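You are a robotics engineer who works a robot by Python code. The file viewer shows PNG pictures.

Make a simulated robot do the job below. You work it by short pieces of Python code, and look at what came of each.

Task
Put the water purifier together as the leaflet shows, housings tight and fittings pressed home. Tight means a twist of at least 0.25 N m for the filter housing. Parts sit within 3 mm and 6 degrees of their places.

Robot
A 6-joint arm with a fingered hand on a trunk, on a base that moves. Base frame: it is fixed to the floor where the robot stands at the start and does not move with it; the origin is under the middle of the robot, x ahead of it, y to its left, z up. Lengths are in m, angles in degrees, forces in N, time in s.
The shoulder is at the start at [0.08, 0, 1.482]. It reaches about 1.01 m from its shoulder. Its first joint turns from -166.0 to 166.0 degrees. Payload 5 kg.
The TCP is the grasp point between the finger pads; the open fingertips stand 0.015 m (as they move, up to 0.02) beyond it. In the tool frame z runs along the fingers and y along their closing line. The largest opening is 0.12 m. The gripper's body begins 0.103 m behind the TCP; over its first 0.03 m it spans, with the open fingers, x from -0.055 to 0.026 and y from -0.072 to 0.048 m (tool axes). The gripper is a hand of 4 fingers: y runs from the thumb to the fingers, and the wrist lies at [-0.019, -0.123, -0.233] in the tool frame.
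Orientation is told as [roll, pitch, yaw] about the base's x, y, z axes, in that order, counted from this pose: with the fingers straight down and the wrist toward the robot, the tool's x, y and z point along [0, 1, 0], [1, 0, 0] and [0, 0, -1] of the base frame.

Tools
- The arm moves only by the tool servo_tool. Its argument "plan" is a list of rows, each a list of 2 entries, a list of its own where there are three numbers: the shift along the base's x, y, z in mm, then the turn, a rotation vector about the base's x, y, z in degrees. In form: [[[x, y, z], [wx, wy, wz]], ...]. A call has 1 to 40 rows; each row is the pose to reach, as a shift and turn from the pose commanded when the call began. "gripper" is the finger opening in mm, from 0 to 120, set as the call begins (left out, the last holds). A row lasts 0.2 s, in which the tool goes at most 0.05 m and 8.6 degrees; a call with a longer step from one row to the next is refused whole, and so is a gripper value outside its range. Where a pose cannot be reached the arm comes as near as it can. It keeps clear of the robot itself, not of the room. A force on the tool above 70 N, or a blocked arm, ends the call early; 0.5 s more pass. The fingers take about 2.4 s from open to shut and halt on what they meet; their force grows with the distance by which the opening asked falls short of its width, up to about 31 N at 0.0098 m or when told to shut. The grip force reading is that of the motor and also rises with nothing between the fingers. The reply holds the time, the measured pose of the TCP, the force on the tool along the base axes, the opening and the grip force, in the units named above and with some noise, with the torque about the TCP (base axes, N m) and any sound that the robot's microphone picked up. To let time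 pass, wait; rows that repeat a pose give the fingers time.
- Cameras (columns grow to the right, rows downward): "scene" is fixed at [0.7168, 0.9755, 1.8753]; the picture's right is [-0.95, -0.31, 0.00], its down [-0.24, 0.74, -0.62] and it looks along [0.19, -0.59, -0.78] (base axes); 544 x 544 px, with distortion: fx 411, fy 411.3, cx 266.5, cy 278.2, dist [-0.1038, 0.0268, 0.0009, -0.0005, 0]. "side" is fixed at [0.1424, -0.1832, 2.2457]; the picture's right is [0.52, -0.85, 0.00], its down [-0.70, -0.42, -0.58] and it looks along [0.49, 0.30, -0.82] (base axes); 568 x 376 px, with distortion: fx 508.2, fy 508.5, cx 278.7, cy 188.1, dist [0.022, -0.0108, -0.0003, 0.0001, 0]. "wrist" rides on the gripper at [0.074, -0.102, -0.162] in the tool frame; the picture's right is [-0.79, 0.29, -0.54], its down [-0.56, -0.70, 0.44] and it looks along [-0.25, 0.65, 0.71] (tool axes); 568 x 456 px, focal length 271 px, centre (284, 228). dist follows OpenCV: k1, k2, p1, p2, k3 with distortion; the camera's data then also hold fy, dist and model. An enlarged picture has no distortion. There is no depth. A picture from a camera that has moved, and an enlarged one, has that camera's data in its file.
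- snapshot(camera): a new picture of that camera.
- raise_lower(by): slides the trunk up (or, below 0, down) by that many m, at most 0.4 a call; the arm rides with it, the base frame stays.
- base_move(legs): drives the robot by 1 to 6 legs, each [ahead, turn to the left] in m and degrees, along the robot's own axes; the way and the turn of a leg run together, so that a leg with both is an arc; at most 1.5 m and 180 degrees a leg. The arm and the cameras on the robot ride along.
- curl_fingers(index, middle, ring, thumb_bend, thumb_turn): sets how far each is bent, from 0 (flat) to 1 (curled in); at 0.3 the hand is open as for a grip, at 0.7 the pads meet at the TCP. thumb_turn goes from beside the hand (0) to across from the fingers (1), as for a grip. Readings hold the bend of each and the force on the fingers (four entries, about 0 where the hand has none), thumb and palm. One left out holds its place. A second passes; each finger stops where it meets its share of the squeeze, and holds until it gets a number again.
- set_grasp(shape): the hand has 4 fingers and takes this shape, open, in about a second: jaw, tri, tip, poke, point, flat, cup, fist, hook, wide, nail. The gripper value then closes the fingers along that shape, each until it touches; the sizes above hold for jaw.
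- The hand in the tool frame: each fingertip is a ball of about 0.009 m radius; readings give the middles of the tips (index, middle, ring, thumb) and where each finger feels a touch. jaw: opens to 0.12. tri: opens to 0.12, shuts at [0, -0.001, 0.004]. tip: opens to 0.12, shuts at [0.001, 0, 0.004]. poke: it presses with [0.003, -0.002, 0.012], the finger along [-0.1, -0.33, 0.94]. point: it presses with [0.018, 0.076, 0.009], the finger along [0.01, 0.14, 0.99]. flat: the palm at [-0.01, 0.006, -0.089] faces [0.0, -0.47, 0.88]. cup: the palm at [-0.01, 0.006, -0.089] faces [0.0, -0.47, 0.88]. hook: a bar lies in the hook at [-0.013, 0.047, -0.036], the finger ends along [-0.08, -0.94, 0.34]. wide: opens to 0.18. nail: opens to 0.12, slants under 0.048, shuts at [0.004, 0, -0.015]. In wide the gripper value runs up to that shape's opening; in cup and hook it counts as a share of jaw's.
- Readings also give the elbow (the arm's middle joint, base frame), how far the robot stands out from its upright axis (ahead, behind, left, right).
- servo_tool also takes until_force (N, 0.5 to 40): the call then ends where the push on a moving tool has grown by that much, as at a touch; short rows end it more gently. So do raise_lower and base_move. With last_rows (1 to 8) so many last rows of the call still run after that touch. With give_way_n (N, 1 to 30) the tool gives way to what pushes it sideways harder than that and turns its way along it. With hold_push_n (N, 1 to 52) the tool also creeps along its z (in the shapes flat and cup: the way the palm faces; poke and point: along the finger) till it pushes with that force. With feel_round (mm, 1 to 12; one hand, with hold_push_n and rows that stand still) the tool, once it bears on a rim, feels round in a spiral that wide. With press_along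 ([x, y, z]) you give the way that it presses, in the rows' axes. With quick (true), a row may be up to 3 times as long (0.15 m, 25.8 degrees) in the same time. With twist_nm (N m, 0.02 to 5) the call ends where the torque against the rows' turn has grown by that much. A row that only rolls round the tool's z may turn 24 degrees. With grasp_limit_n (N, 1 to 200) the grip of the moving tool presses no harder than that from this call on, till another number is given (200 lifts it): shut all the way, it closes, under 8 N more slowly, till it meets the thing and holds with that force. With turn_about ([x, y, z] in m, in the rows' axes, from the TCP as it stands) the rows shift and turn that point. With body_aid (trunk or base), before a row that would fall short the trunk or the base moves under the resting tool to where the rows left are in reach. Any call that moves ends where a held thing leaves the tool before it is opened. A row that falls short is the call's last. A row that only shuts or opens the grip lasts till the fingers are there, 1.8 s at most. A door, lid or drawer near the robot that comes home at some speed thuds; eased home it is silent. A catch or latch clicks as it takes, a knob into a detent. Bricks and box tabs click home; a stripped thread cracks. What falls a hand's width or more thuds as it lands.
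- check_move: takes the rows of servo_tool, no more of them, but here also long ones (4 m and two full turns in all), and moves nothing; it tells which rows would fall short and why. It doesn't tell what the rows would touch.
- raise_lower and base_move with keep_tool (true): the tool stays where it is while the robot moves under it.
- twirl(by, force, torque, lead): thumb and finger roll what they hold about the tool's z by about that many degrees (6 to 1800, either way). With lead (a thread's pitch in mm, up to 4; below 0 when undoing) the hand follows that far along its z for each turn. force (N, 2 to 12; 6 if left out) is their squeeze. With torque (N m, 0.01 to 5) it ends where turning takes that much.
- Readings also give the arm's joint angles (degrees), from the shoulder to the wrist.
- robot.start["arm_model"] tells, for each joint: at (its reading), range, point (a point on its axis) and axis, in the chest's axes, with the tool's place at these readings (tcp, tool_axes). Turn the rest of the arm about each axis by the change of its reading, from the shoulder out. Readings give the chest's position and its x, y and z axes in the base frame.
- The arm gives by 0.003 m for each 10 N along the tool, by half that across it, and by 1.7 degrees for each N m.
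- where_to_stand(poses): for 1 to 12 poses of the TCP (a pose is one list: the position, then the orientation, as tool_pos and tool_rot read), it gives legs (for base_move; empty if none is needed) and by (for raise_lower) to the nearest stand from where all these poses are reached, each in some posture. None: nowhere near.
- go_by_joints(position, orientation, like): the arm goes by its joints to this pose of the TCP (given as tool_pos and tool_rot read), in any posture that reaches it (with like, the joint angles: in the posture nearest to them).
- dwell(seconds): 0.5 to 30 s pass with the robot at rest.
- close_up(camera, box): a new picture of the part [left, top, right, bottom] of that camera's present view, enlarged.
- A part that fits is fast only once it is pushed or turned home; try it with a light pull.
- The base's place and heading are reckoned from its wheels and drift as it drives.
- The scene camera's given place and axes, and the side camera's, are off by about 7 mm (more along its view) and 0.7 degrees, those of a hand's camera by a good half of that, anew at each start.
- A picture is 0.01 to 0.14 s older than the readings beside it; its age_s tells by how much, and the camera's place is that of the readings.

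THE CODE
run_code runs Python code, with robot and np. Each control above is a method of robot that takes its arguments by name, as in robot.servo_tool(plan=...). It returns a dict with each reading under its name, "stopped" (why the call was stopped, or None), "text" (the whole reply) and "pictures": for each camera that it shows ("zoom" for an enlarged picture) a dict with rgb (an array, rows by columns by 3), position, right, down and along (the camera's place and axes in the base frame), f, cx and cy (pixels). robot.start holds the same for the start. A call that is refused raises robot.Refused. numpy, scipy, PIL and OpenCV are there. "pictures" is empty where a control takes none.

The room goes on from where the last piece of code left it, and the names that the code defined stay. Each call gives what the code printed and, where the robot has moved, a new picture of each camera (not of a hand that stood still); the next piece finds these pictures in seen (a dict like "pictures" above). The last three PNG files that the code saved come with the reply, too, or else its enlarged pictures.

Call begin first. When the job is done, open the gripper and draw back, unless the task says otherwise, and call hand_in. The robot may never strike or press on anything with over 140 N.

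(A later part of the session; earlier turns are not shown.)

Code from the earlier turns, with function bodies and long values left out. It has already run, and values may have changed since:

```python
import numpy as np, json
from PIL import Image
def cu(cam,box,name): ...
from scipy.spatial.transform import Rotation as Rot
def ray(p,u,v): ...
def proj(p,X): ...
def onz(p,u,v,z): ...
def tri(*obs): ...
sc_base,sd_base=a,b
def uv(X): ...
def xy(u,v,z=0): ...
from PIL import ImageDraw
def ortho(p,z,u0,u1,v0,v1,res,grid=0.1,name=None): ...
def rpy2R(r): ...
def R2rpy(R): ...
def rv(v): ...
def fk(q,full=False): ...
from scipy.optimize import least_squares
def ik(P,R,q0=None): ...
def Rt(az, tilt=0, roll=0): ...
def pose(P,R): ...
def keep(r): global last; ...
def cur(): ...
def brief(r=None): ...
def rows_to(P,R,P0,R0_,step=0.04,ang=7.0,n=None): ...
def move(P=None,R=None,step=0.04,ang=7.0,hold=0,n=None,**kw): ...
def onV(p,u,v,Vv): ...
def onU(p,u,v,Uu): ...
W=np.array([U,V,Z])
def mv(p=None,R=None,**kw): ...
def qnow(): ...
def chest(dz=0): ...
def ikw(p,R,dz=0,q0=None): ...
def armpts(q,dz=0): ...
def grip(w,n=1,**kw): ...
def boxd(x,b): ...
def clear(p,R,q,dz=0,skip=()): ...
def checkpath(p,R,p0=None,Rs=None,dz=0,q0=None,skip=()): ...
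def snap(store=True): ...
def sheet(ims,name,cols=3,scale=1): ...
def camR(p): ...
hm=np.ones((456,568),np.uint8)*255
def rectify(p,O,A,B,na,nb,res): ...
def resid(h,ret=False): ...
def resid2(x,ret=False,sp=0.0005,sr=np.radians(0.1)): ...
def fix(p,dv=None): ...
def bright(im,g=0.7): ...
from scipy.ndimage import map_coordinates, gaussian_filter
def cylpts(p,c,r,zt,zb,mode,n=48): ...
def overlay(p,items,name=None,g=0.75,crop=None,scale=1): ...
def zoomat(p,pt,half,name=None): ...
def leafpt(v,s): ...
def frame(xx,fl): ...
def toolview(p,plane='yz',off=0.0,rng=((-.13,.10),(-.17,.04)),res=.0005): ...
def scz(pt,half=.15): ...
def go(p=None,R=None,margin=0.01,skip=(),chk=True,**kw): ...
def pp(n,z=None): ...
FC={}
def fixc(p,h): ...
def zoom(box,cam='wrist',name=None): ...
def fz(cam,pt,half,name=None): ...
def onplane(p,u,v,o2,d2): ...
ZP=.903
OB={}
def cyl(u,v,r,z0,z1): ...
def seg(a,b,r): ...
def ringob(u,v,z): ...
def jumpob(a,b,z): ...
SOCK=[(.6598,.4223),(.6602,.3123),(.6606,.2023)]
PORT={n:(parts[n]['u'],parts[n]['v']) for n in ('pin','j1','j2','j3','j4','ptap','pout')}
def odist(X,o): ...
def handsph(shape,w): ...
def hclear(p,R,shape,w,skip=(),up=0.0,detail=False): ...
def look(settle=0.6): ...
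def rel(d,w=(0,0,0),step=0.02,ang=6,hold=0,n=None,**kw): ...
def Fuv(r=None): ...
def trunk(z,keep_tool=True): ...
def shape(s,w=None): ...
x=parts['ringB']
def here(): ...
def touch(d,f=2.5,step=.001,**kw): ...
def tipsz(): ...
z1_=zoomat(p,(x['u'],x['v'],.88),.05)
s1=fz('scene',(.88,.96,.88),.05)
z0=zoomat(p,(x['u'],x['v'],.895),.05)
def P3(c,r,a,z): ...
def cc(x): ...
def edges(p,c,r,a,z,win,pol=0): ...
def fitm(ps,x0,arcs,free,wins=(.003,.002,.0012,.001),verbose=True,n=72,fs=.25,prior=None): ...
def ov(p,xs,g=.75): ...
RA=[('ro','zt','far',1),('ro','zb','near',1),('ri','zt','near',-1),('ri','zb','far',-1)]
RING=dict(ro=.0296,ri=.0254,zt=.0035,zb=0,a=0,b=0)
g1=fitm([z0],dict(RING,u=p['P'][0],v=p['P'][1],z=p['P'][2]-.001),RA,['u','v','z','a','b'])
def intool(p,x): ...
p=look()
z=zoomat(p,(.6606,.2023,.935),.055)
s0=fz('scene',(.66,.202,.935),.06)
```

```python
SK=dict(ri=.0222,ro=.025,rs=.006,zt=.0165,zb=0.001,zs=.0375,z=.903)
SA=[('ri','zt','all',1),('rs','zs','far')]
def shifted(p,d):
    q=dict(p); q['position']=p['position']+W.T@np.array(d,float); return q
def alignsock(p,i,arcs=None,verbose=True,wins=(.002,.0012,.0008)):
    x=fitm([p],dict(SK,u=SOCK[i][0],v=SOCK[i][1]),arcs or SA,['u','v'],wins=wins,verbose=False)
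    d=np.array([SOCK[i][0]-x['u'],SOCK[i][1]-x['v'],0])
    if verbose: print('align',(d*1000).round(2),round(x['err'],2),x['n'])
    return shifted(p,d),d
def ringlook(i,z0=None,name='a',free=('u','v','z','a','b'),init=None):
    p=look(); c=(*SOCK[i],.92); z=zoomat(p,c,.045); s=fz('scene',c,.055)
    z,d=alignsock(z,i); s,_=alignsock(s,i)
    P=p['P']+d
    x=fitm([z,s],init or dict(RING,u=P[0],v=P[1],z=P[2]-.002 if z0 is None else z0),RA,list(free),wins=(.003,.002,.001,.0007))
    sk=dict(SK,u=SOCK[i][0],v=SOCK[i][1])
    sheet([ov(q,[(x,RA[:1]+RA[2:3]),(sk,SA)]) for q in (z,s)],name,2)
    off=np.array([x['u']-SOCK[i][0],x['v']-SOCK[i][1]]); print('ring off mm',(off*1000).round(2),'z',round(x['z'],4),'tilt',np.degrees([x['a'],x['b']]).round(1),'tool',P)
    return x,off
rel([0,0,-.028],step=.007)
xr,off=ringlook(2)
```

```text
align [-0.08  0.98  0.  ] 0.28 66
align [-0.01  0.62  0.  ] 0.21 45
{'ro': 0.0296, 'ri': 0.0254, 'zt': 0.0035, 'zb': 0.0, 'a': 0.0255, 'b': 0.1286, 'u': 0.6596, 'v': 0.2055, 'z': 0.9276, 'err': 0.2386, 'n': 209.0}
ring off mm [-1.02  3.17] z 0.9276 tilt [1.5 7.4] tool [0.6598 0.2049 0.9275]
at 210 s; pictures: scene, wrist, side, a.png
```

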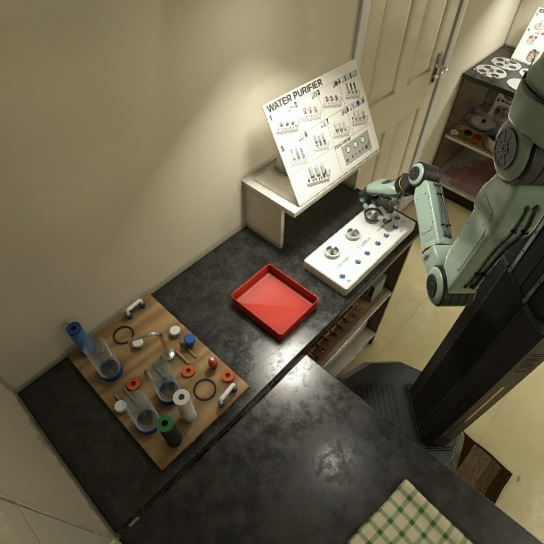

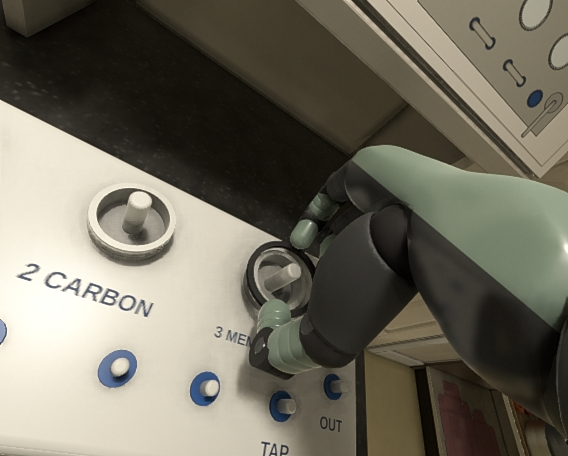

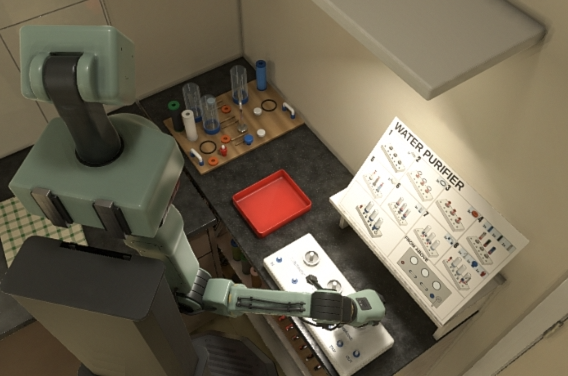

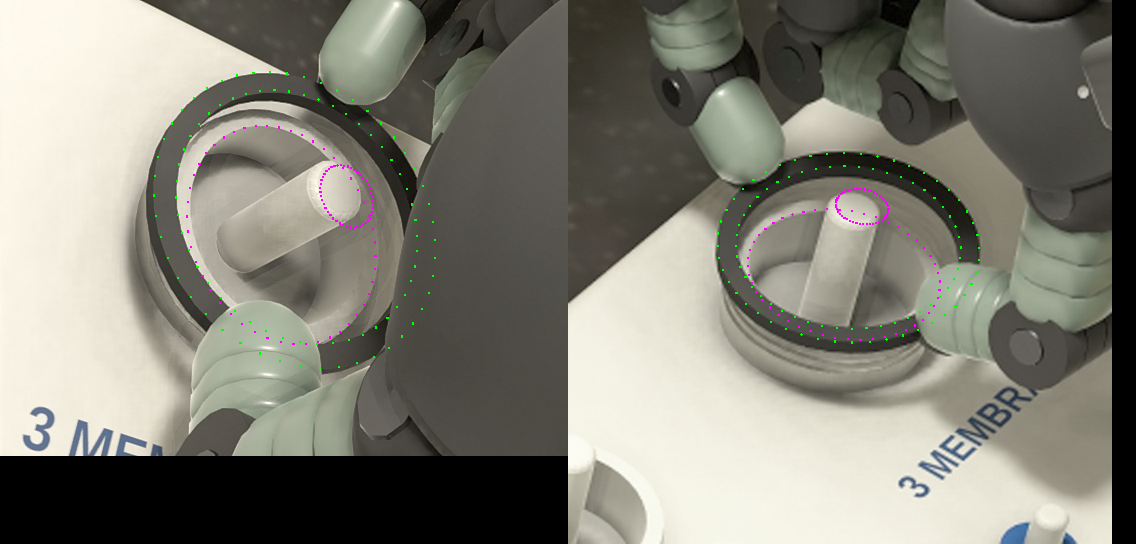

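```python
def LM(ports=None,socks=(0,1,2),spig=(0,1,2)):
    L=[]
    for n in (PORT if ports is None else ports): L.append((dict(u=PORT[n][0],v=PORT[n][1],z=.9043,r=.009,h=0),('r','h','all',1)))
    for i in socks: L.append((dict(u=SOCK[i][0],v=SOCK[i][1],z=.9194,r=.0222,h=0),('r','h','all',1)))
    for i in spig: L.append((dict(u=SOCK[i][0],v=SOCK[i][1],z=.9400,r=.006,h=0),('r','h','far',0)))
    return L
def applyh(p,h):
    # h: rotation about the purifier's middle, then shift (uv frame)
    c=xy(.63,.3,.91); R=Rot.from_rotvec(W.T@h[3:6]).as_matrix(); q=dict(p)
    q.update(position=c+R@(p['position']-c)+W.T@h[:3],right=R@p['right'],down=R@p['down'],along=R@p['along']); return q
def alignh(ps,L,wins=(.003,.002,.001,.0007),sr=.002,sp=.002,verbose=True,h0=None):
    h=np.zeros(6) if h0 is None else h0.copy(); a0=np.arange(48)*2*np.pi/48
    for win in wins:
        data=[]
        for p in ps:
            q=applyh(p,h); C=W@q['position']
            for x,(rk,zk,part,pol) in L:
                if (xy(x['u'],x['v'],x['z'])-q['position'])@q['along']<.05: continue
                near=(C[0]-x['u'])*np.cos(a0)+(C[1]-x['v'])*np.sin(a0)>x[rk]; a=a0[near] if part=='near' else a0[~near] if part=='far' else a0
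                if x[rk]<.01: a=a[::2]
                if len(a)==0: continue
                e,nrm,ok,sc=edges(q,cc(x),x[rk],a,x[zk],win,pol)
                if '_g' in q: p['_g']=q['_g']
                if ok.sum()>2: data.append((p,P3(cc(x),x[rk],a[ok],x[zk]),e[ok],nrm[ok],sc))
        def f(h): return np.concatenate([((proj(applyh(p,h),X)-e)*nrm).sum(1)*sc*1000 for p,X,e,nrm,sc in data]+[h[:3]/sp*.25,h[3:]/sr*.25])
        s=least_squares(f,h,loss='cauchy',f_scale=max(.25,win*150),x_scale=[.001]*3+[.003]*3); h=s.x
    if verbose: print('align mm',(h[:3]*1000).round(2),'deg',np.degrees(h[3:]).round(2),'err',np.median(np.abs(s.fun)).round(2),len(s.fun))
    return h
def lmov(p,L,extra=(),g=.75): return ov(p,list(extra)+[(x,[a]) for x,a in L],g)
# scene and side cameras from the start pictures
HS={}
HS['scene']=alignh([fixc(sc_base,FC['scene'])],LM()); HS['side']=alignh([fixc(sd_base,FC['side'])],LM())
def pz(cam,pt,half): return applyh(fz(cam,pt,half),HS[cam])
def wristal(L,pts,half=.045,verbose=True):
    p=look(); ps=[zoom([0,150,380,456])]; ps[0]['usemask']=False
    h=alignh(ps,L,verbose=verbose); zs=[applyh(zoomat(p,c,half),h) for c in pts]
    P=W@(xy(.63,.3,.91)+Rot.from_rotvec(W.T@h[3:6]).as_matrix()@(W.T@p['P']-xy(.63,.3,.91)))+h[:3]
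    return P,zs,applyh(ps[0],h),p
def ringlook(i,name='a',free=('u','v','z','a','b'),init=None):
    c=(*SOCK[i],.92); L=LM(socks=[j for j in range(3) if j!=i])
    P,(z,),full,p=wristal(L,[c]); s=pz('scene',c,.055)
    x=fitm([z,s],init or dict(RING,u=P[0],v=P[1],z=P[2]-.001),RA,list(free),wins=(.003,.002,.001,.0007))
    sheet([lmov(q,LM(),[(x,RA[:1]+RA[2:3])]) for q in (z,s)],name,2)
    off=np.array([x['u']-SOCK[i][0],x['v']-SOCK[i][1]]); print('ring off mm',(off*1000).round(2),'z',round(x['z'],4),'tilt',np.degrees([x['a'],x['b']]).round(1),'tool',P)
    return x,off
xr,off=ringlook(2)
```

```text
align mm [ 1.8  -2.78 -3.79] deg [-0.06  0.45 -0.07] err 0.17 238
align mm [-0.09  0.95 -3.14] deg [ 0.04  0.   -0.12] err 0.2 271
align mm [ 0.63 -0.16 -0.33] deg [ 0.03 -0.01  0.04] err 0.12 131
{'ro': 0.0296, 'ri': 0.0254, 'zt': 0.0035, 'zb': 0.0, 'a': 0.0256, 'b': 0.1169, 'u': 0.6607, 'v': 0.2041, 'z': 0.9257, 'err': 0.1883, 'n': 232.0}
ring off mm [0.11 1.76] z 0.9257 tilt [1.5 6.7] tool [0.6605 0.2037 0.9271]
at 211 s; pictures: scene, wrist, side, a.png
```

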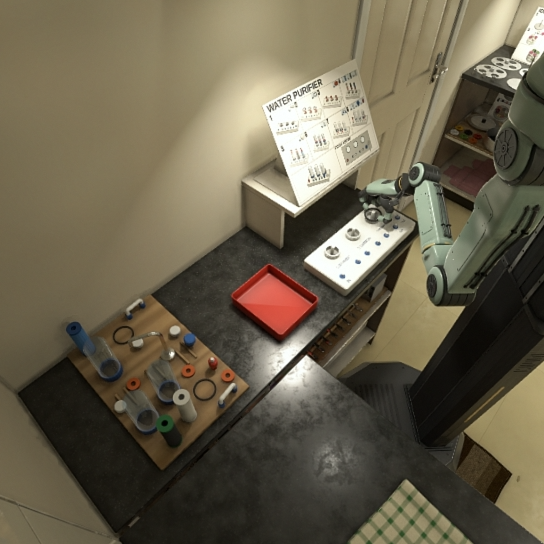

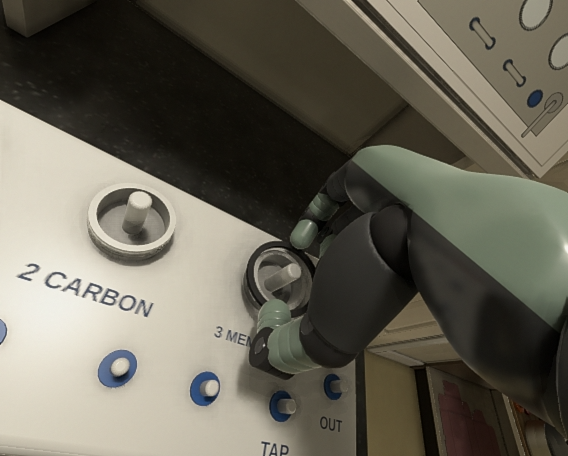

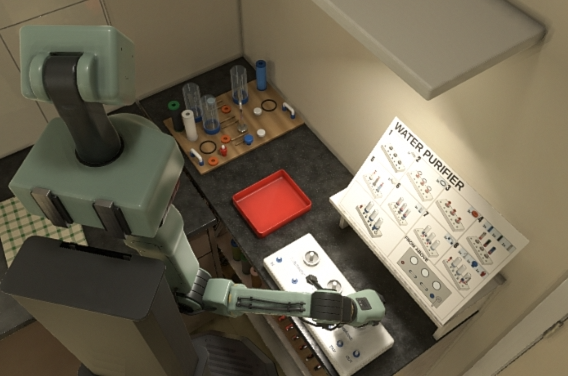

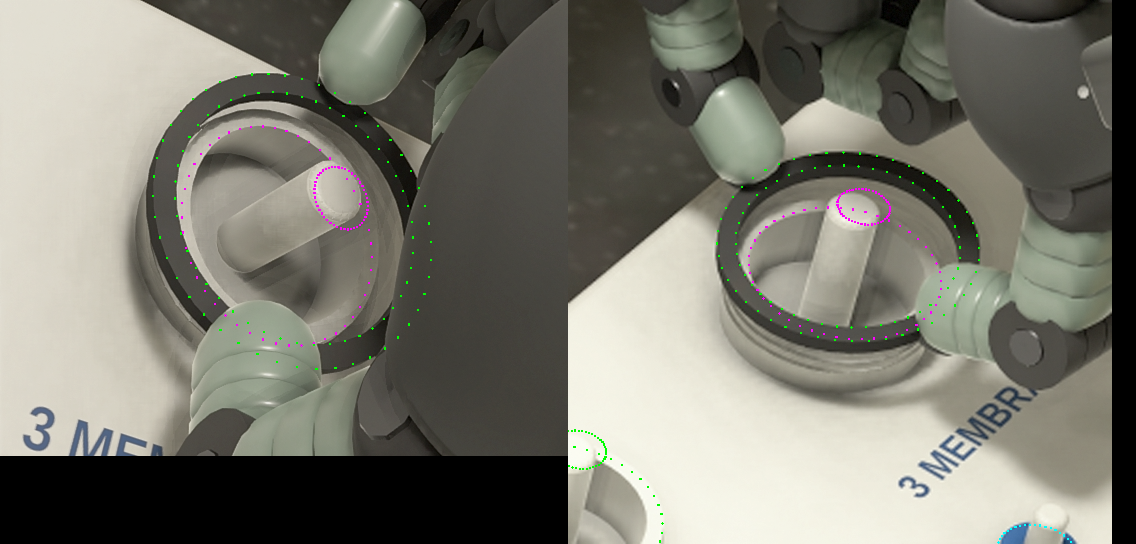

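```python
rel([0,0,.05],step=.01)
ZV=[]
for pt,R in [((.67,.13,.985),Rt(10)),((.675,.215,.985),Rt(-30)),((.67,.24,.98),Rt(15)),((.675,.33,.985),Rt(-35)),((.675,.36,.985),Rt(10)),((.68,.44,.985),Rt(-45))]:
    go(pt,R,step=.02,ang=4); p=look(); zs=[]
    for c in [(*s_,.92) for s_ in SOCK]+[(*s_,.908) for s_ in PORT.values()]:
        q=proj(p,xy(*c))[0]
        if 15<q[0]<550 and 15<q[1]<440 and hm[int(q[1]),int(q[0])]>0 and not (225<q[0]<330 and 225<q[1]<385):
            zs.append((c,zoomat(p,c,.04 if c[2]>.91 else .03)))
    ZV.append((p,zs)); print([c[:2] for c,_ in zs].__len__())
sheet([z['rgb'] for p,zs in ZV for c,z in zs if c[2]>.91],'a',4,.6)
```

```text
5
3
5
6
5
4
at 231 s; pictures: scene, wrist, side, a.png
```

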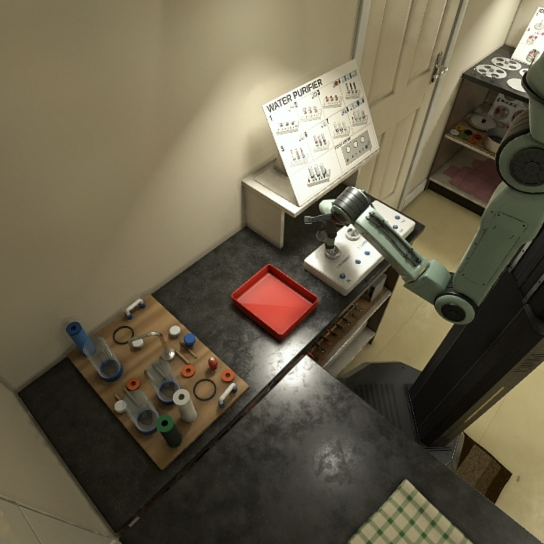

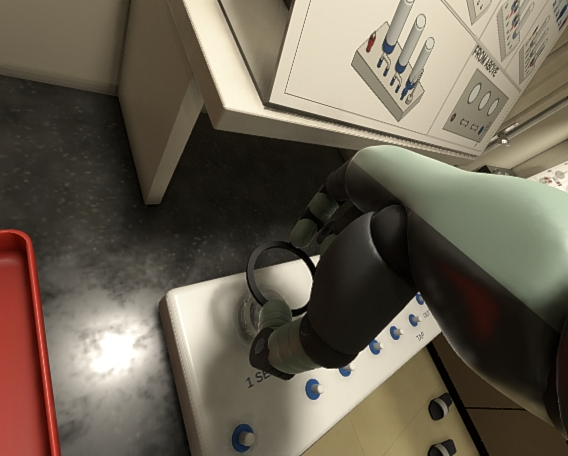

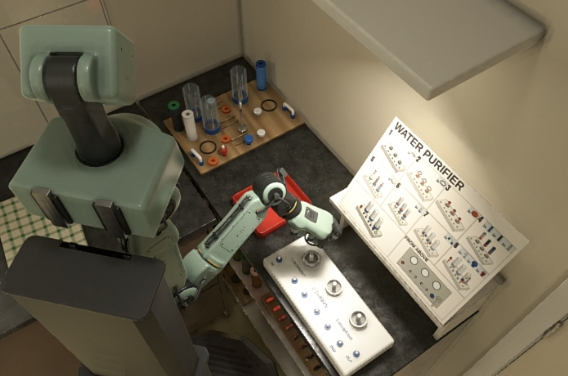

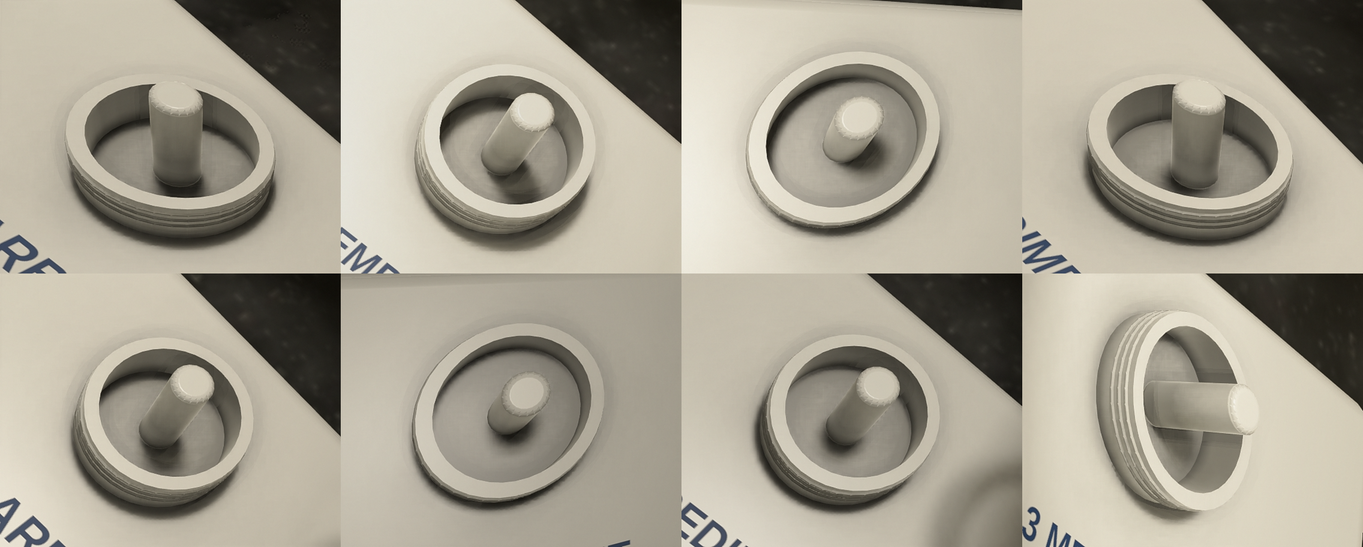

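```python
names=['s1','s2','s3']+list(PORT)
G=dict(zr=.9194,ri=.0222,ro=.0255,zs=.9395,rs=.0058,zp=.9043,rp=.009,zq=.916,rq=.0038)
for i in range(3): G.update({'s%du'%(i+1):SOCK[i][0],'s%dv'%(i+1):SOCK[i][1],'s%dx'%(i+1):0.,'s%dy'%(i+1):0.})
for n in PORT: G.update({n+'u':PORT[n][0],n+'v':PORT[n][1],n+'x':0.,n+'y':0.})
def feats(G,n):
    u,v,dx,dy=G[n+'u'],G[n+'v'],G[n+'x'],G[n+'y']
    if n[0]=='s': return [((u,v),G['ri'],G['zr'],'all',1),((u+dx,v+dy),G['rs'],G['zs'],'far',0)]
    return [((u,v),G['rp'],G['zp'],'all',1),((u+dx,v+dy),G['rq'],G['zq'],'far',0)]
def nearest(c): return min(names,key=lambda n:np.hypot(G[n+'u']-c[0],G[n+'v']-c[1]))
VW=[[(nearest(c),z) for c,z in zs] for p,zs in ZV]
VW.append([(n,pz('scene',(G[n+'u'],G[n+'v'],.915),.06)) for n in ('s2','s3','j2','j3','j4','ptap','pout')]+[(n,applyh(fixc(sc_base,FC['scene']),HS['scene'])) for n in ('s1','pin','j1')])
VW.append([(n,pz('side',(G[n+'u'],G[n+'v'],.915),.06)) for n in ('s2','s3','pin','j1','j2','j3','j4','ptap','pout')]+[('s1',applyh(fixc(sd_base,FC['side']),HS['side']))])
HV=np.zeros((len(VW),6)); keys=[k for k in G if k!='ro']; a0=np.arange(48)*2*np.pi/48
for win in (.003,.002,.0012,.0008,.0006):
    data=[]
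    for j,vw in enumerate(VW):
        for n,z in vw:
            q=applyh(z,HV[j]); C=W@q['position']
            for k,(c,r_,zz,part,pol) in enumerate(feats(G,n)):
                near=(C[0]-c[0])*np.cos(a0)+(C[1]-c[1])*np.sin(a0)>r_; a=a0[~near] if part=='far' else a0
                e,nrm,ok,sc=edges(q,c,r_,a,zz,win,pol); z['_g']=q['_g']
                if ok.sum()>3: data.append((j,n,k,z,a[ok],e[ok],nrm[ok],sc))
    def f(y):
        g=dict(G); g.update(zip(keys,y[:len(keys)])); H=y[len(keys):].reshape(-1,6); out=[]
        for j,n,k,z,a,e,nrm,sc in data:
            c,r_,zz,_,_=feats(g,n)[k]; out.append(((proj(applyh(z,H[j]),P3(c,r_,a,zz))-e)*nrm).sum(1)*sc*1000)
        sg=np.array([[.001]*3+[.002]*3]*6+[[.01]*6]*2)
        return np.concatenate(out+[(H/sg).ravel()*.15,np.array([g[n+t] for n in names for t in 'xy'])/.002*.15])
    s=least_squares(f,np.r_[[G[k] for k in keys],HV.ravel()],loss='cauchy',f_scale=max(.2,win*150),x_scale=.001,max_nfev=6)
    G.update(zip(keys,s.x[:len(keys)])); HV=s.x[len(keys):].reshape(-1,6)
print(np.median(np.abs(s.fun)),{k:round(float(G[k]),4) for k in list(G)[:9]})
for n in names: print(n,np.round([G[n+t]*1000 for t in 'uvxy'],2))
print((HV*1000).round(1))
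def gov(z,n): return ov(z,[(dict(u=c[0],v=c[1],r=r_,h=zz),[('r','h')]) for c,r_,zz,_,_ in feats(G,n)],1)
sheet([gov(applyh(z,HV[j]),n)[:456] for j,vw in enumerate(VW) for n,z in vw if n[0]=='s'][:12],'a',4,.6)
```

```text
0.07921133877457959 {'zr': 0.9188, 'ri': 0.0204, 'ro': 0.0255, 'zs': 0.9376, 'rs': 0.0059, 'zp': 0.9039, 'rp': 0.0092, 'zq': 0.9161, 'rq': 0.0039}
s1 [661.14 421.68  -0.03   0.12]
s2 [661.71 311.71   0.01   0.12]
s3 [662.3  201.87   0.02   0.15]
pin [580.82 471.12   0.06  -0.05]
j1 [581.24 391.14   0.08   0.04]
j2 [581.5  341.24   0.1    0.06]
j3 [581.79 281.32   0.08   0.05]
j4 [582.05 231.34   0.07   0.11]
ptap [582.31 176.35   0.04   0.16]
pout [602.59 131.51  -0.04   0.13]
[[ 0.4  0.1  0.  -1.2 -2.6 -1.1]
 [-0.  -0.8 -0.2 -0.1  4.  -0.8]
 [ 0.5 -0.1 -0.  -0.9 -0.2 -0.4]
 [-0.   0.6 -0.5 -1.1  3.   0.4]
 [-0.4  0.5 -0.   0.  -1.8  2.1]
 [-0.3 -0.4  1.3  1.2 -0.9  0.3]
 [-0.6 -0.7 -0.  -2.6 -1.9  2.5]
 [-2.1 -2.1  3.3 -7.2  5.6 -1. ]]
at 231 s; pictures: a.png
```

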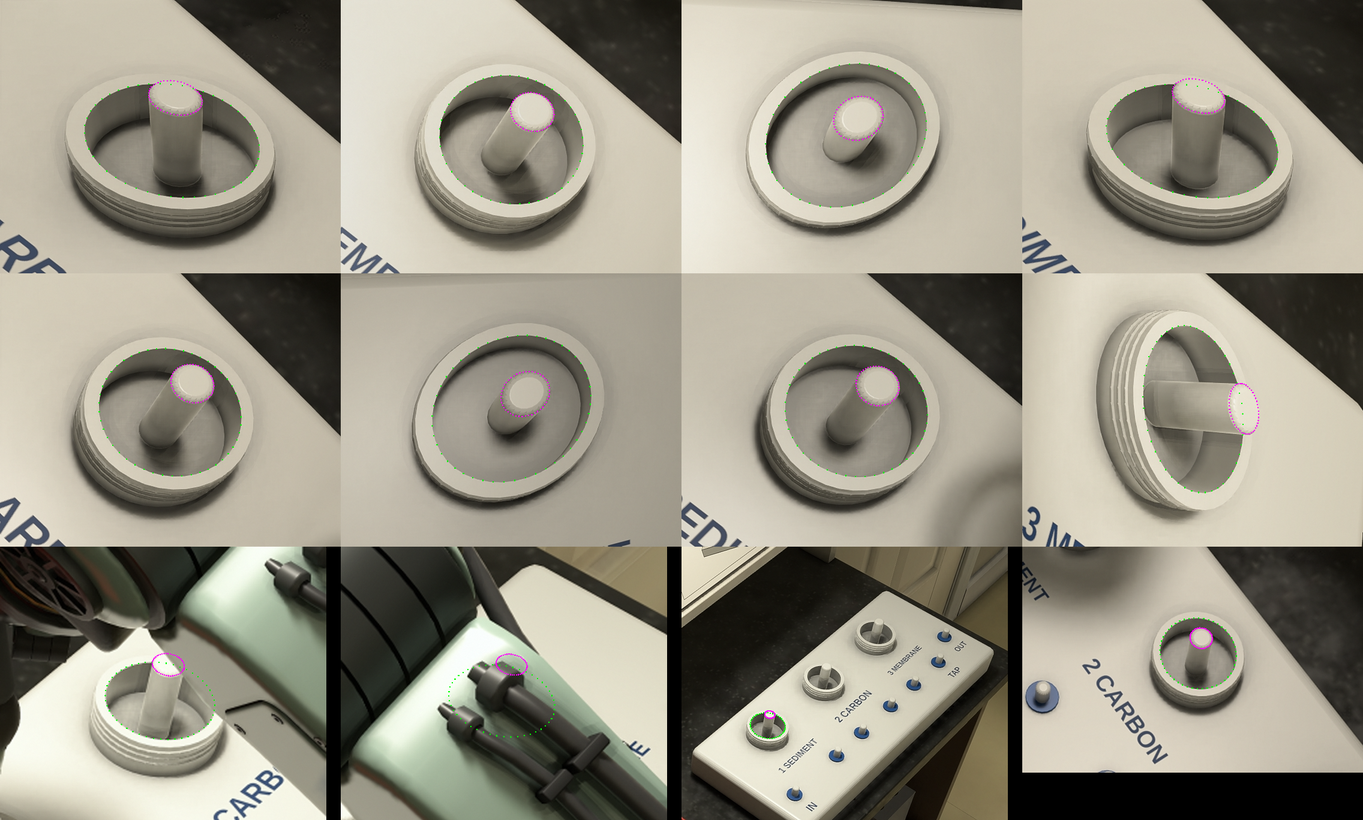

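```python
SOCK=[(G['s%du'%i],G['s%dv'%i]) for i in (1,2,3)]; PORT={n:(G[n+'u'],G[n+'v']) for n in PORT}
def LM(ports=None,socks=(0,1,2),spig=(0,1,2)):
    L=[]
    for n in (PORT if ports is None else ports):
        L.append((dict(u=PORT[n][0],v=PORT[n][1],z=G['zp'],r=G['rp'],h=0),('r','h','all',1)))
        L.append((dict(u=PORT[n][0],v=PORT[n][1],z=G['zq'],r=G['rq'],h=0),('r','h','far',0)))
    for i in socks: L.append((dict(u=SOCK[i][0],v=SOCK[i][1],z=G['zr'],r=G['ri'],h=0),('r','h','all',1)))
    for i in spig: L.append((dict(u=SOCK[i][0],v=SOCK[i][1],z=G['zs'],r=G['rs'],h=0),('r','h','far',0)))
    return L
for i,s_ in enumerate(SOCK): OB['s%d'%(i+1)]=[cyl(*s_,.0255,ZP,.919),cyl(*s_,.006,ZP,.939)]
HS['scene']=alignh([fixc(sc_base,FC['scene'])],LM(),sp=.005,sr=.005); HS['side']=alignh([fixc(sd_base,FC['side'])]+[fz('side',(*SOCK[i],.915),.08) for i in (1,2)],LM(),sp=.005,sr=.005)
print('neck outer',fitm([applyh(z,HV[j]) for j,vw in enumerate(VW[:6]) for n,z in vw if n=='s2'],dict(u=SOCK[1][0],v=SOCK[1][1],z=G['zr'],ro=.0245,h=0),[('ro','h','near',-1)],['ro'],wins=(.001,.0006),verbose=False)['ro'])
go((.675,.33,.985),Rt(-25),step=.02,ang=4); go((*SOCK[2],.975),Rt(-10),step=.02,ang=4); go((*SOCK[2],.927),step=.008)
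xr,off=ringlook(2)
```

```text
align mm [-0.14 -1.16 -1.54] deg [0.03 0.49 0.08] err 0.15 396
align mm [-2.11 -1.23  0.16] deg [-0.34  0.1  -0.15] err 0.13 820
neck outer 0.024215803386801852
align mm [-0.63 -0.3  -0.65] deg [-0.01  0.09 -0.03] err 0.08 215
{'ro': 0.0296, 'ri': 0.0254, 'zt': 0.0035, 'zb': 0.0, 'a': 0.0397, 'b': 0.2301, 'u': 0.6635, 'v': 0.201, 'z': 0.9234, 'err': 0.1966, 'n': 220.0}
ring off mm [ 1.23 -0.91] z 0.9234 tilt [ 2.3 13.2] tool [0.6625 0.201  0.9264]
at 237 s; pictures: scene, wrist, side, a.png
```

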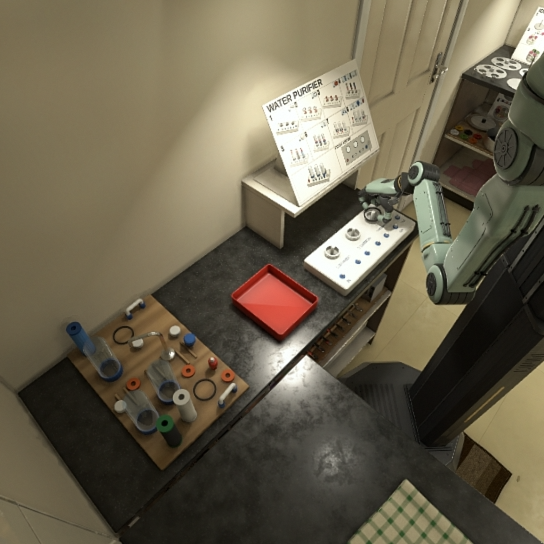

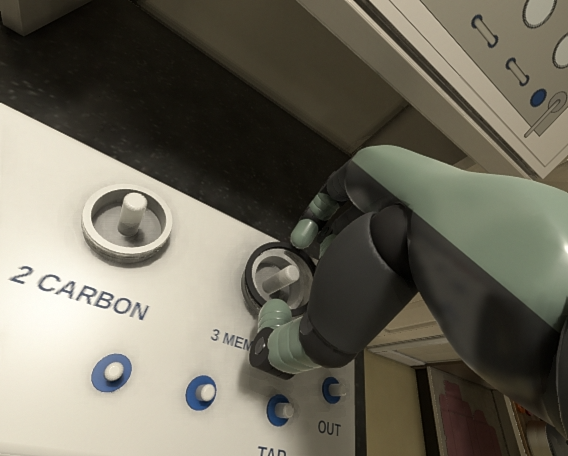

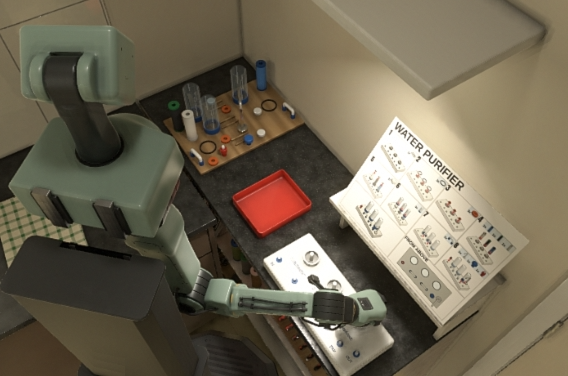

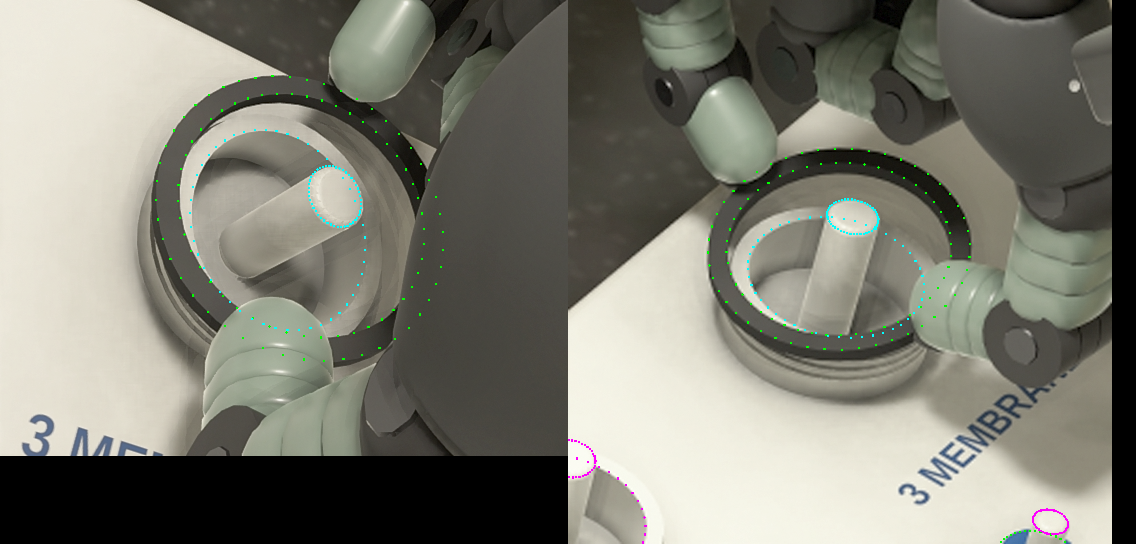

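```python
rel([0,0,.004],n=1)
def level(x,Ptool,target,gain=1.0,**kw):
    n=np.array([x['a'],x['b'],1.]); n/=np.linalg.norm(n); w=np.cross(n,[0,0,1.]); w=w/max(1e-9,np.linalg.norm(w))*np.degrees(np.arcsin(np.linalg.norm(w)))*gain
    c=np.array([x['u'],x['v'],x['z']]); d=np.array(target)-(Ptool+rv(w)@(c-Ptool))
    print('level',w.round(1),(d*1000).round(1)); return rel(d,w,ang=4,**kw)
level(dict(xr,z=xr['z']+.004),np.array([.6625,.201,.9304]),(*SOCK[2],.9245))
xr,off=ringlook(2,init=dict(RING,u=SOCK[2][0],v=SOCK[2][1],z=.9245)); brief()
```

```text
level [12.9 -2.2  0. ] [-1.3  0.2 -3. ]
align mm [-0.17 -0.3  -1.24] deg [ 0.07  0.11 -0.02] err 0.08 232
{'ro': 0.0296, 'ri': 0.0254, 'zt': 0.0035, 'zb': 0.0, 'a': 0.0012, 'b': 0.0168, 'u': 0.6628, 'v': 0.2013, 'z': 0.9247, 'err': 0.1776, 'n': 220.0}
ring off mm [ 0.53 -0.6 ] z 0.9247 tilt [0.1 1. ] tool [0.6618 0.2011 0.9275]
t 239.7 uvz [0.6622 0.2024 0.9274] rot [13.0, 0.2, -35.7] F [-0.4, 0.1, 0.6] T [-0.04, 0.0, 0.01] w 0.0509 g 5.0 ff [4.1, 0.1, 0.0, 0.0, 4.0, 0.0] stop None
at 240 s; pictures: scene, wrist, side, a.png
```

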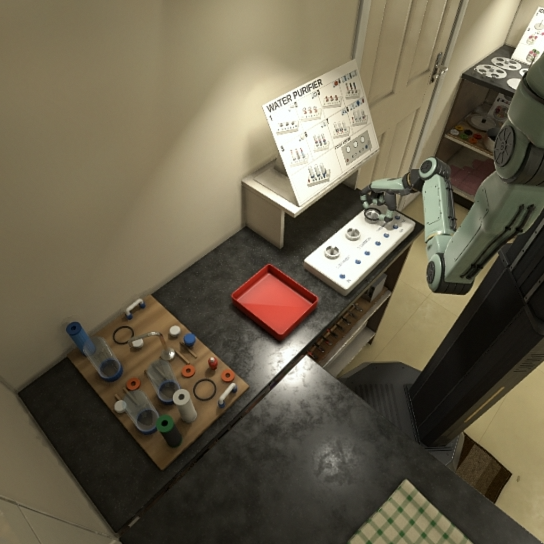

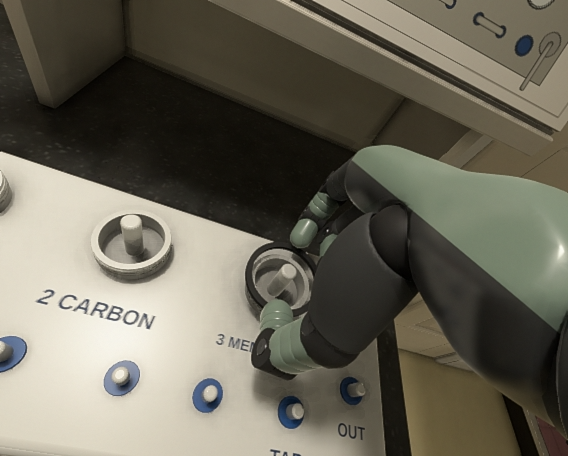

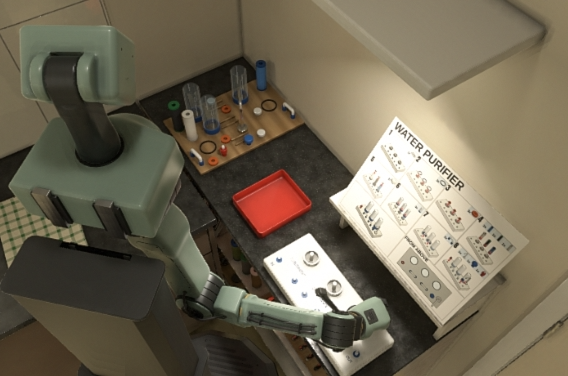

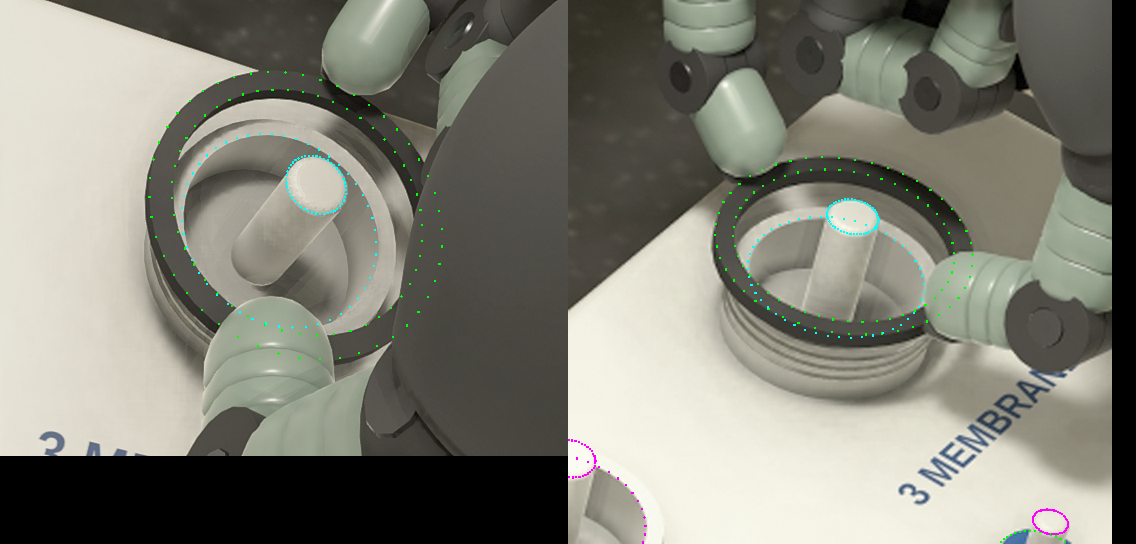

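```python
rel([-off[0],-off[1],-.002],n=1)
r=touch([0,0,-.012],f=2); brief()
xr,off=ringlook(2,init=dict(RING,u=SOCK[2][0],v=SOCK[2][1],z=here()[2]-.003)); brief()
```

```text
t 242.8 uvz [0.6617 0.2029 0.9149] rot [13.2, 0.2, -35.6] F [-0.6, -0.2, 0.1] T [-0.01, 0.01, 0.01] w 0.051 g 5.3 ff [3.3, 0.1, 0.0, 0.1, 3.1, 0.0] stop None
align mm [-0.74 -1.48 -1.34] deg [-0.04  0.13  0.02] err 0.09 228
{'ro': 0.0296, 'ri': 0.0254, 'zt': 0.0035, 'zb': 0.0, 'a': 0.0914, 'b': 0.2007, 'u': 0.6626, 'v': 0.2009, 'z': 0.9115, 'err': 0.209, 'n': 149.0}
ring off mm [ 0.27 -0.96] z 0.9115 tilt [ 5.2 11.5] tool [0.6613 0.2017 0.9139]
t 243.4 uvz [0.6617 0.2029 0.9149] rot [13.1, 0.2, -35.6] F [0.7, -0.4, 0.0] T [0.0, 0.01, 0.0] w 0.051 g 4.7 ff [3.2, 0.0, 0.1, 0.0, 3.2, 0.0] stop None
at 243 s; pictures: scene, wrist, side, a.png
```

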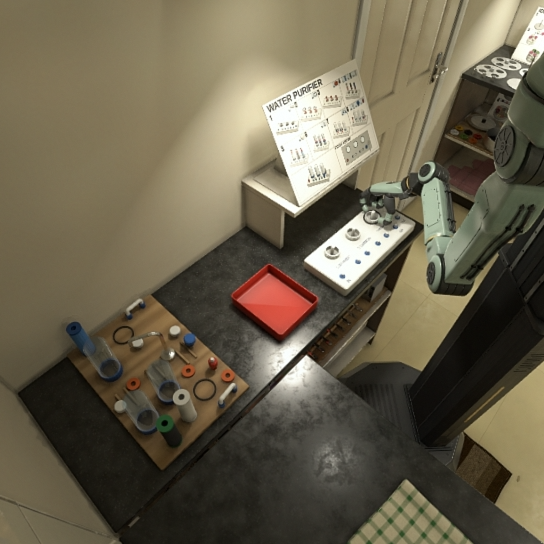

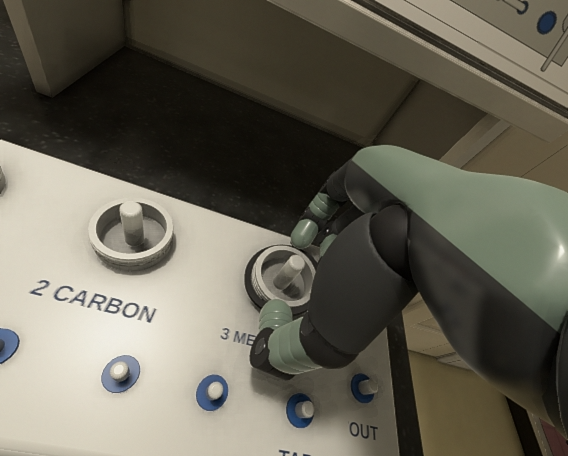

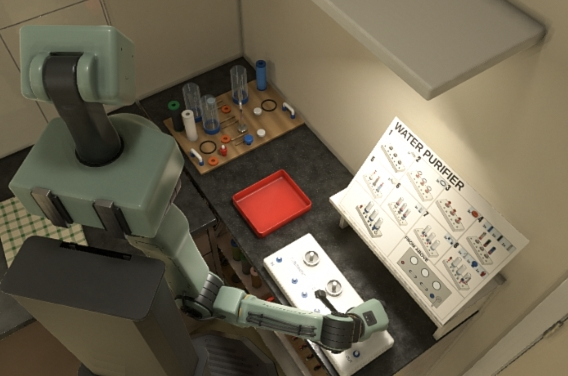

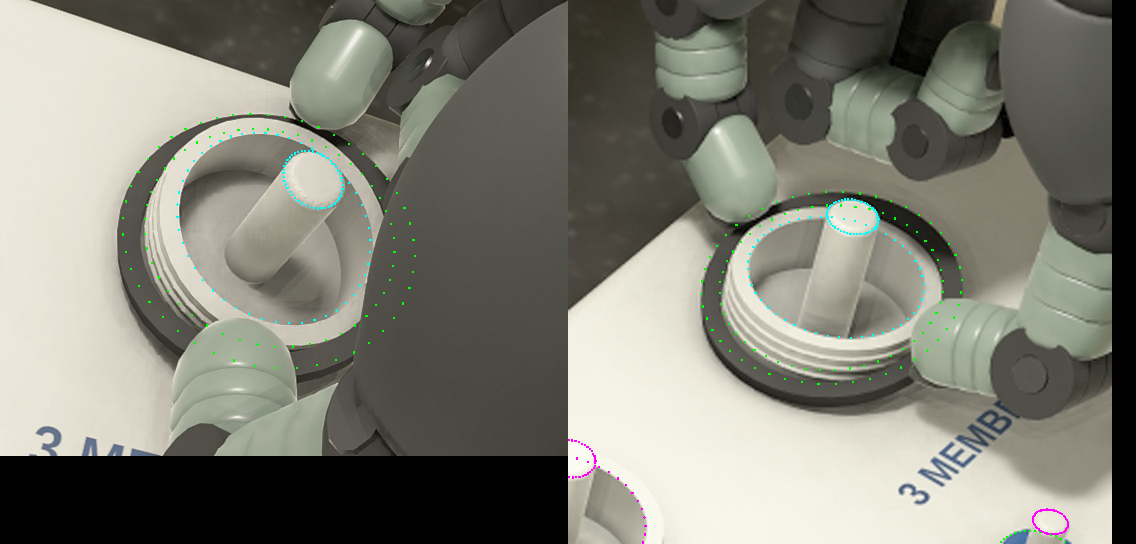

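```python
c=(*SOCK[2],.915)
P,(z,),full,p=wristal(LM(socks=(0,1)),[c]); s=pz('scene',c,.055); sd=pz('side',c,.055)
best=None
for b in (.2,.26,.32):
  for zz in (.909,.911,.913):
    x=fitm([z,s],dict(RING,u=SOCK[2][0],v=SOCK[2][1],z=zz,b=b,a=.05),RA[:2],['u','v','z','a','b'],wins=(.002,.001,.0007),verbose=False)
    if best is None or x['err']<best['err']: best=x
print({k:round(float(v),4) for k,v in best.items()})
sheet([ov(q,[(best,RA[:3])]) for q in (z,s,sd)],'a',3)
```

```text
align mm [-0.75 -1.48 -1.33] deg [-0.04  0.12  0.01] err 0.09 228
{'ro': 0.0296, 'ri': 0.0254, 'zt': 0.0035, 'zb': 0.0, 'a': 0.0275, 'b': 0.2746, 'u': 0.662, 'v': 0.2017, 'z': 0.9105, 'err': 0.117, 'n': 110.0}
at 244 s; pictures: scene, wrist, side, a.png
```

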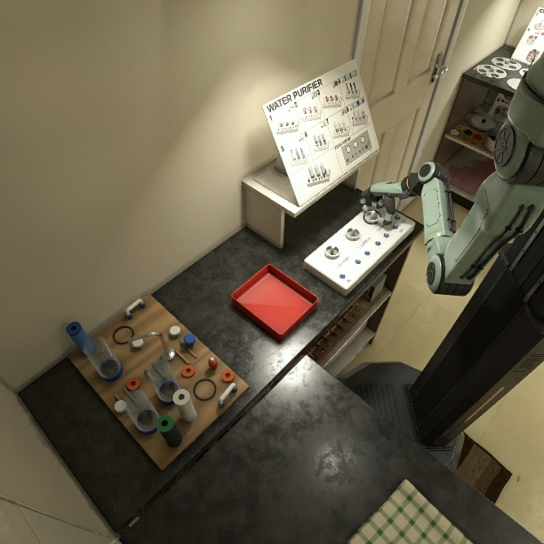

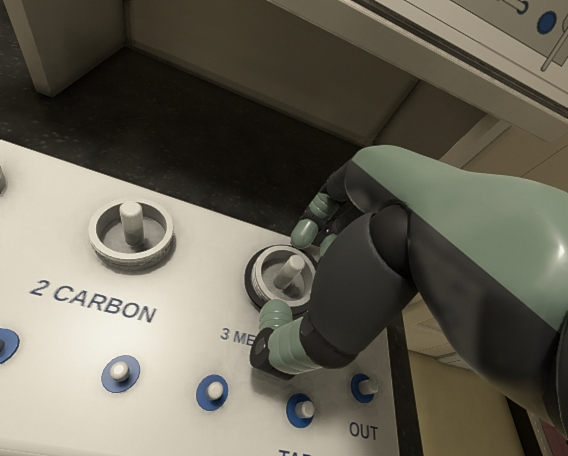

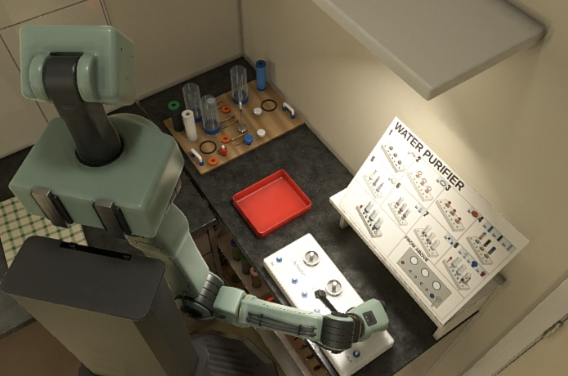

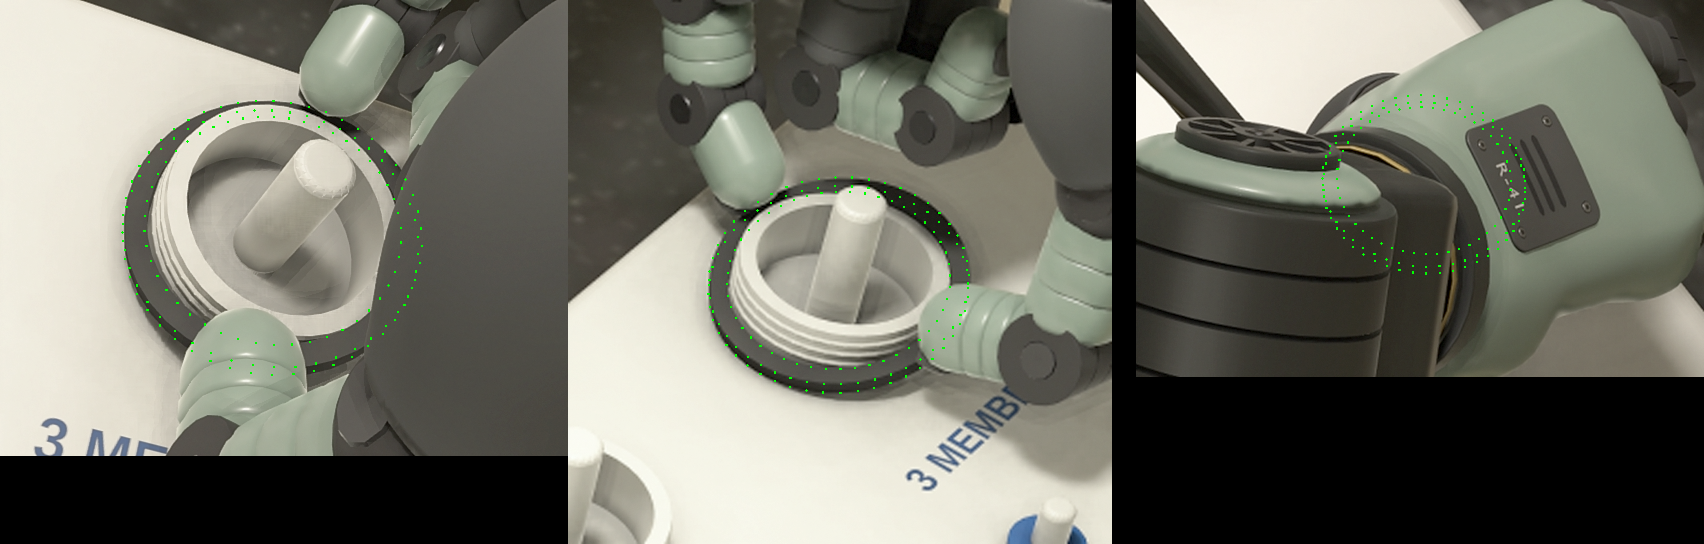

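```python
r=touch([0,0,-.005],f=2.5); brief()
def ringcheck(i,name='a',z0=.906):
    c=(*SOCK[i],.912)
    P,(z,),full,p=wristal(LM(socks=[j for j in range(3) if j!=i]),[c]); s=pz('scene',c,.055)
    best=None
    for b in (0,.1,.2):
      for zz in (z0-.002,z0,z0+.002):
        x=fitm([z,s],dict(RING,u=SOCK[i][0],v=SOCK[i][1],z=zz,b=b),RA[:2],['u','v','z','a','b'],wins=(.002,.001,.0007),verbose=False)
        if best is None or x['err']<best['err']: best=x
    print('off',np.round([(best['u']-SOCK[i][0])*1000,(best['v']-SOCK[i][1])*1000],2),'z',round(best['z'],4),'tilt',np.degrees([best['a'],best['b']]).round(1),round(best['err'],2),'tool',P)
    sheet([ov(q,[(best,RA[:2])]) for q in (z,s)],name,2,.8); return best
ringcheck(2,z0=.908); brief()
```

```text
t 245.3 uvz [0.661  0.2031 0.909 ] rot [13.3, 0.2, -35.6] F [0.6, 0.7, 0.7] T [0.0, 0.03, -0.01] w 0.0506 g 4.8 ff [3.1, 0.0, 0.0, 0.0, 3.1, 0.0] stop None
align mm [-0.81 -0.73 -1.24] deg [-0.09  0.02 -0.01] err 0.09 216
off [-0.23  0.11] z 0.9063 tilt [-0.8  8. ] 0.13 tool [0.6612 0.2018 0.909 ]
t 245.9 uvz [0.6611 0.203  0.9091] rot [13.3, 0.1, -35.6] F [0.1, 0.1, 1.1] T [0.0, -0.01, -0.01] w 0.0506 g 5.1 ff [3.1, 0.1, 0.0, 0.1, 3.2, 0.0] stop None
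at 246 s; pictures: scene, wrist, side, a.png
```

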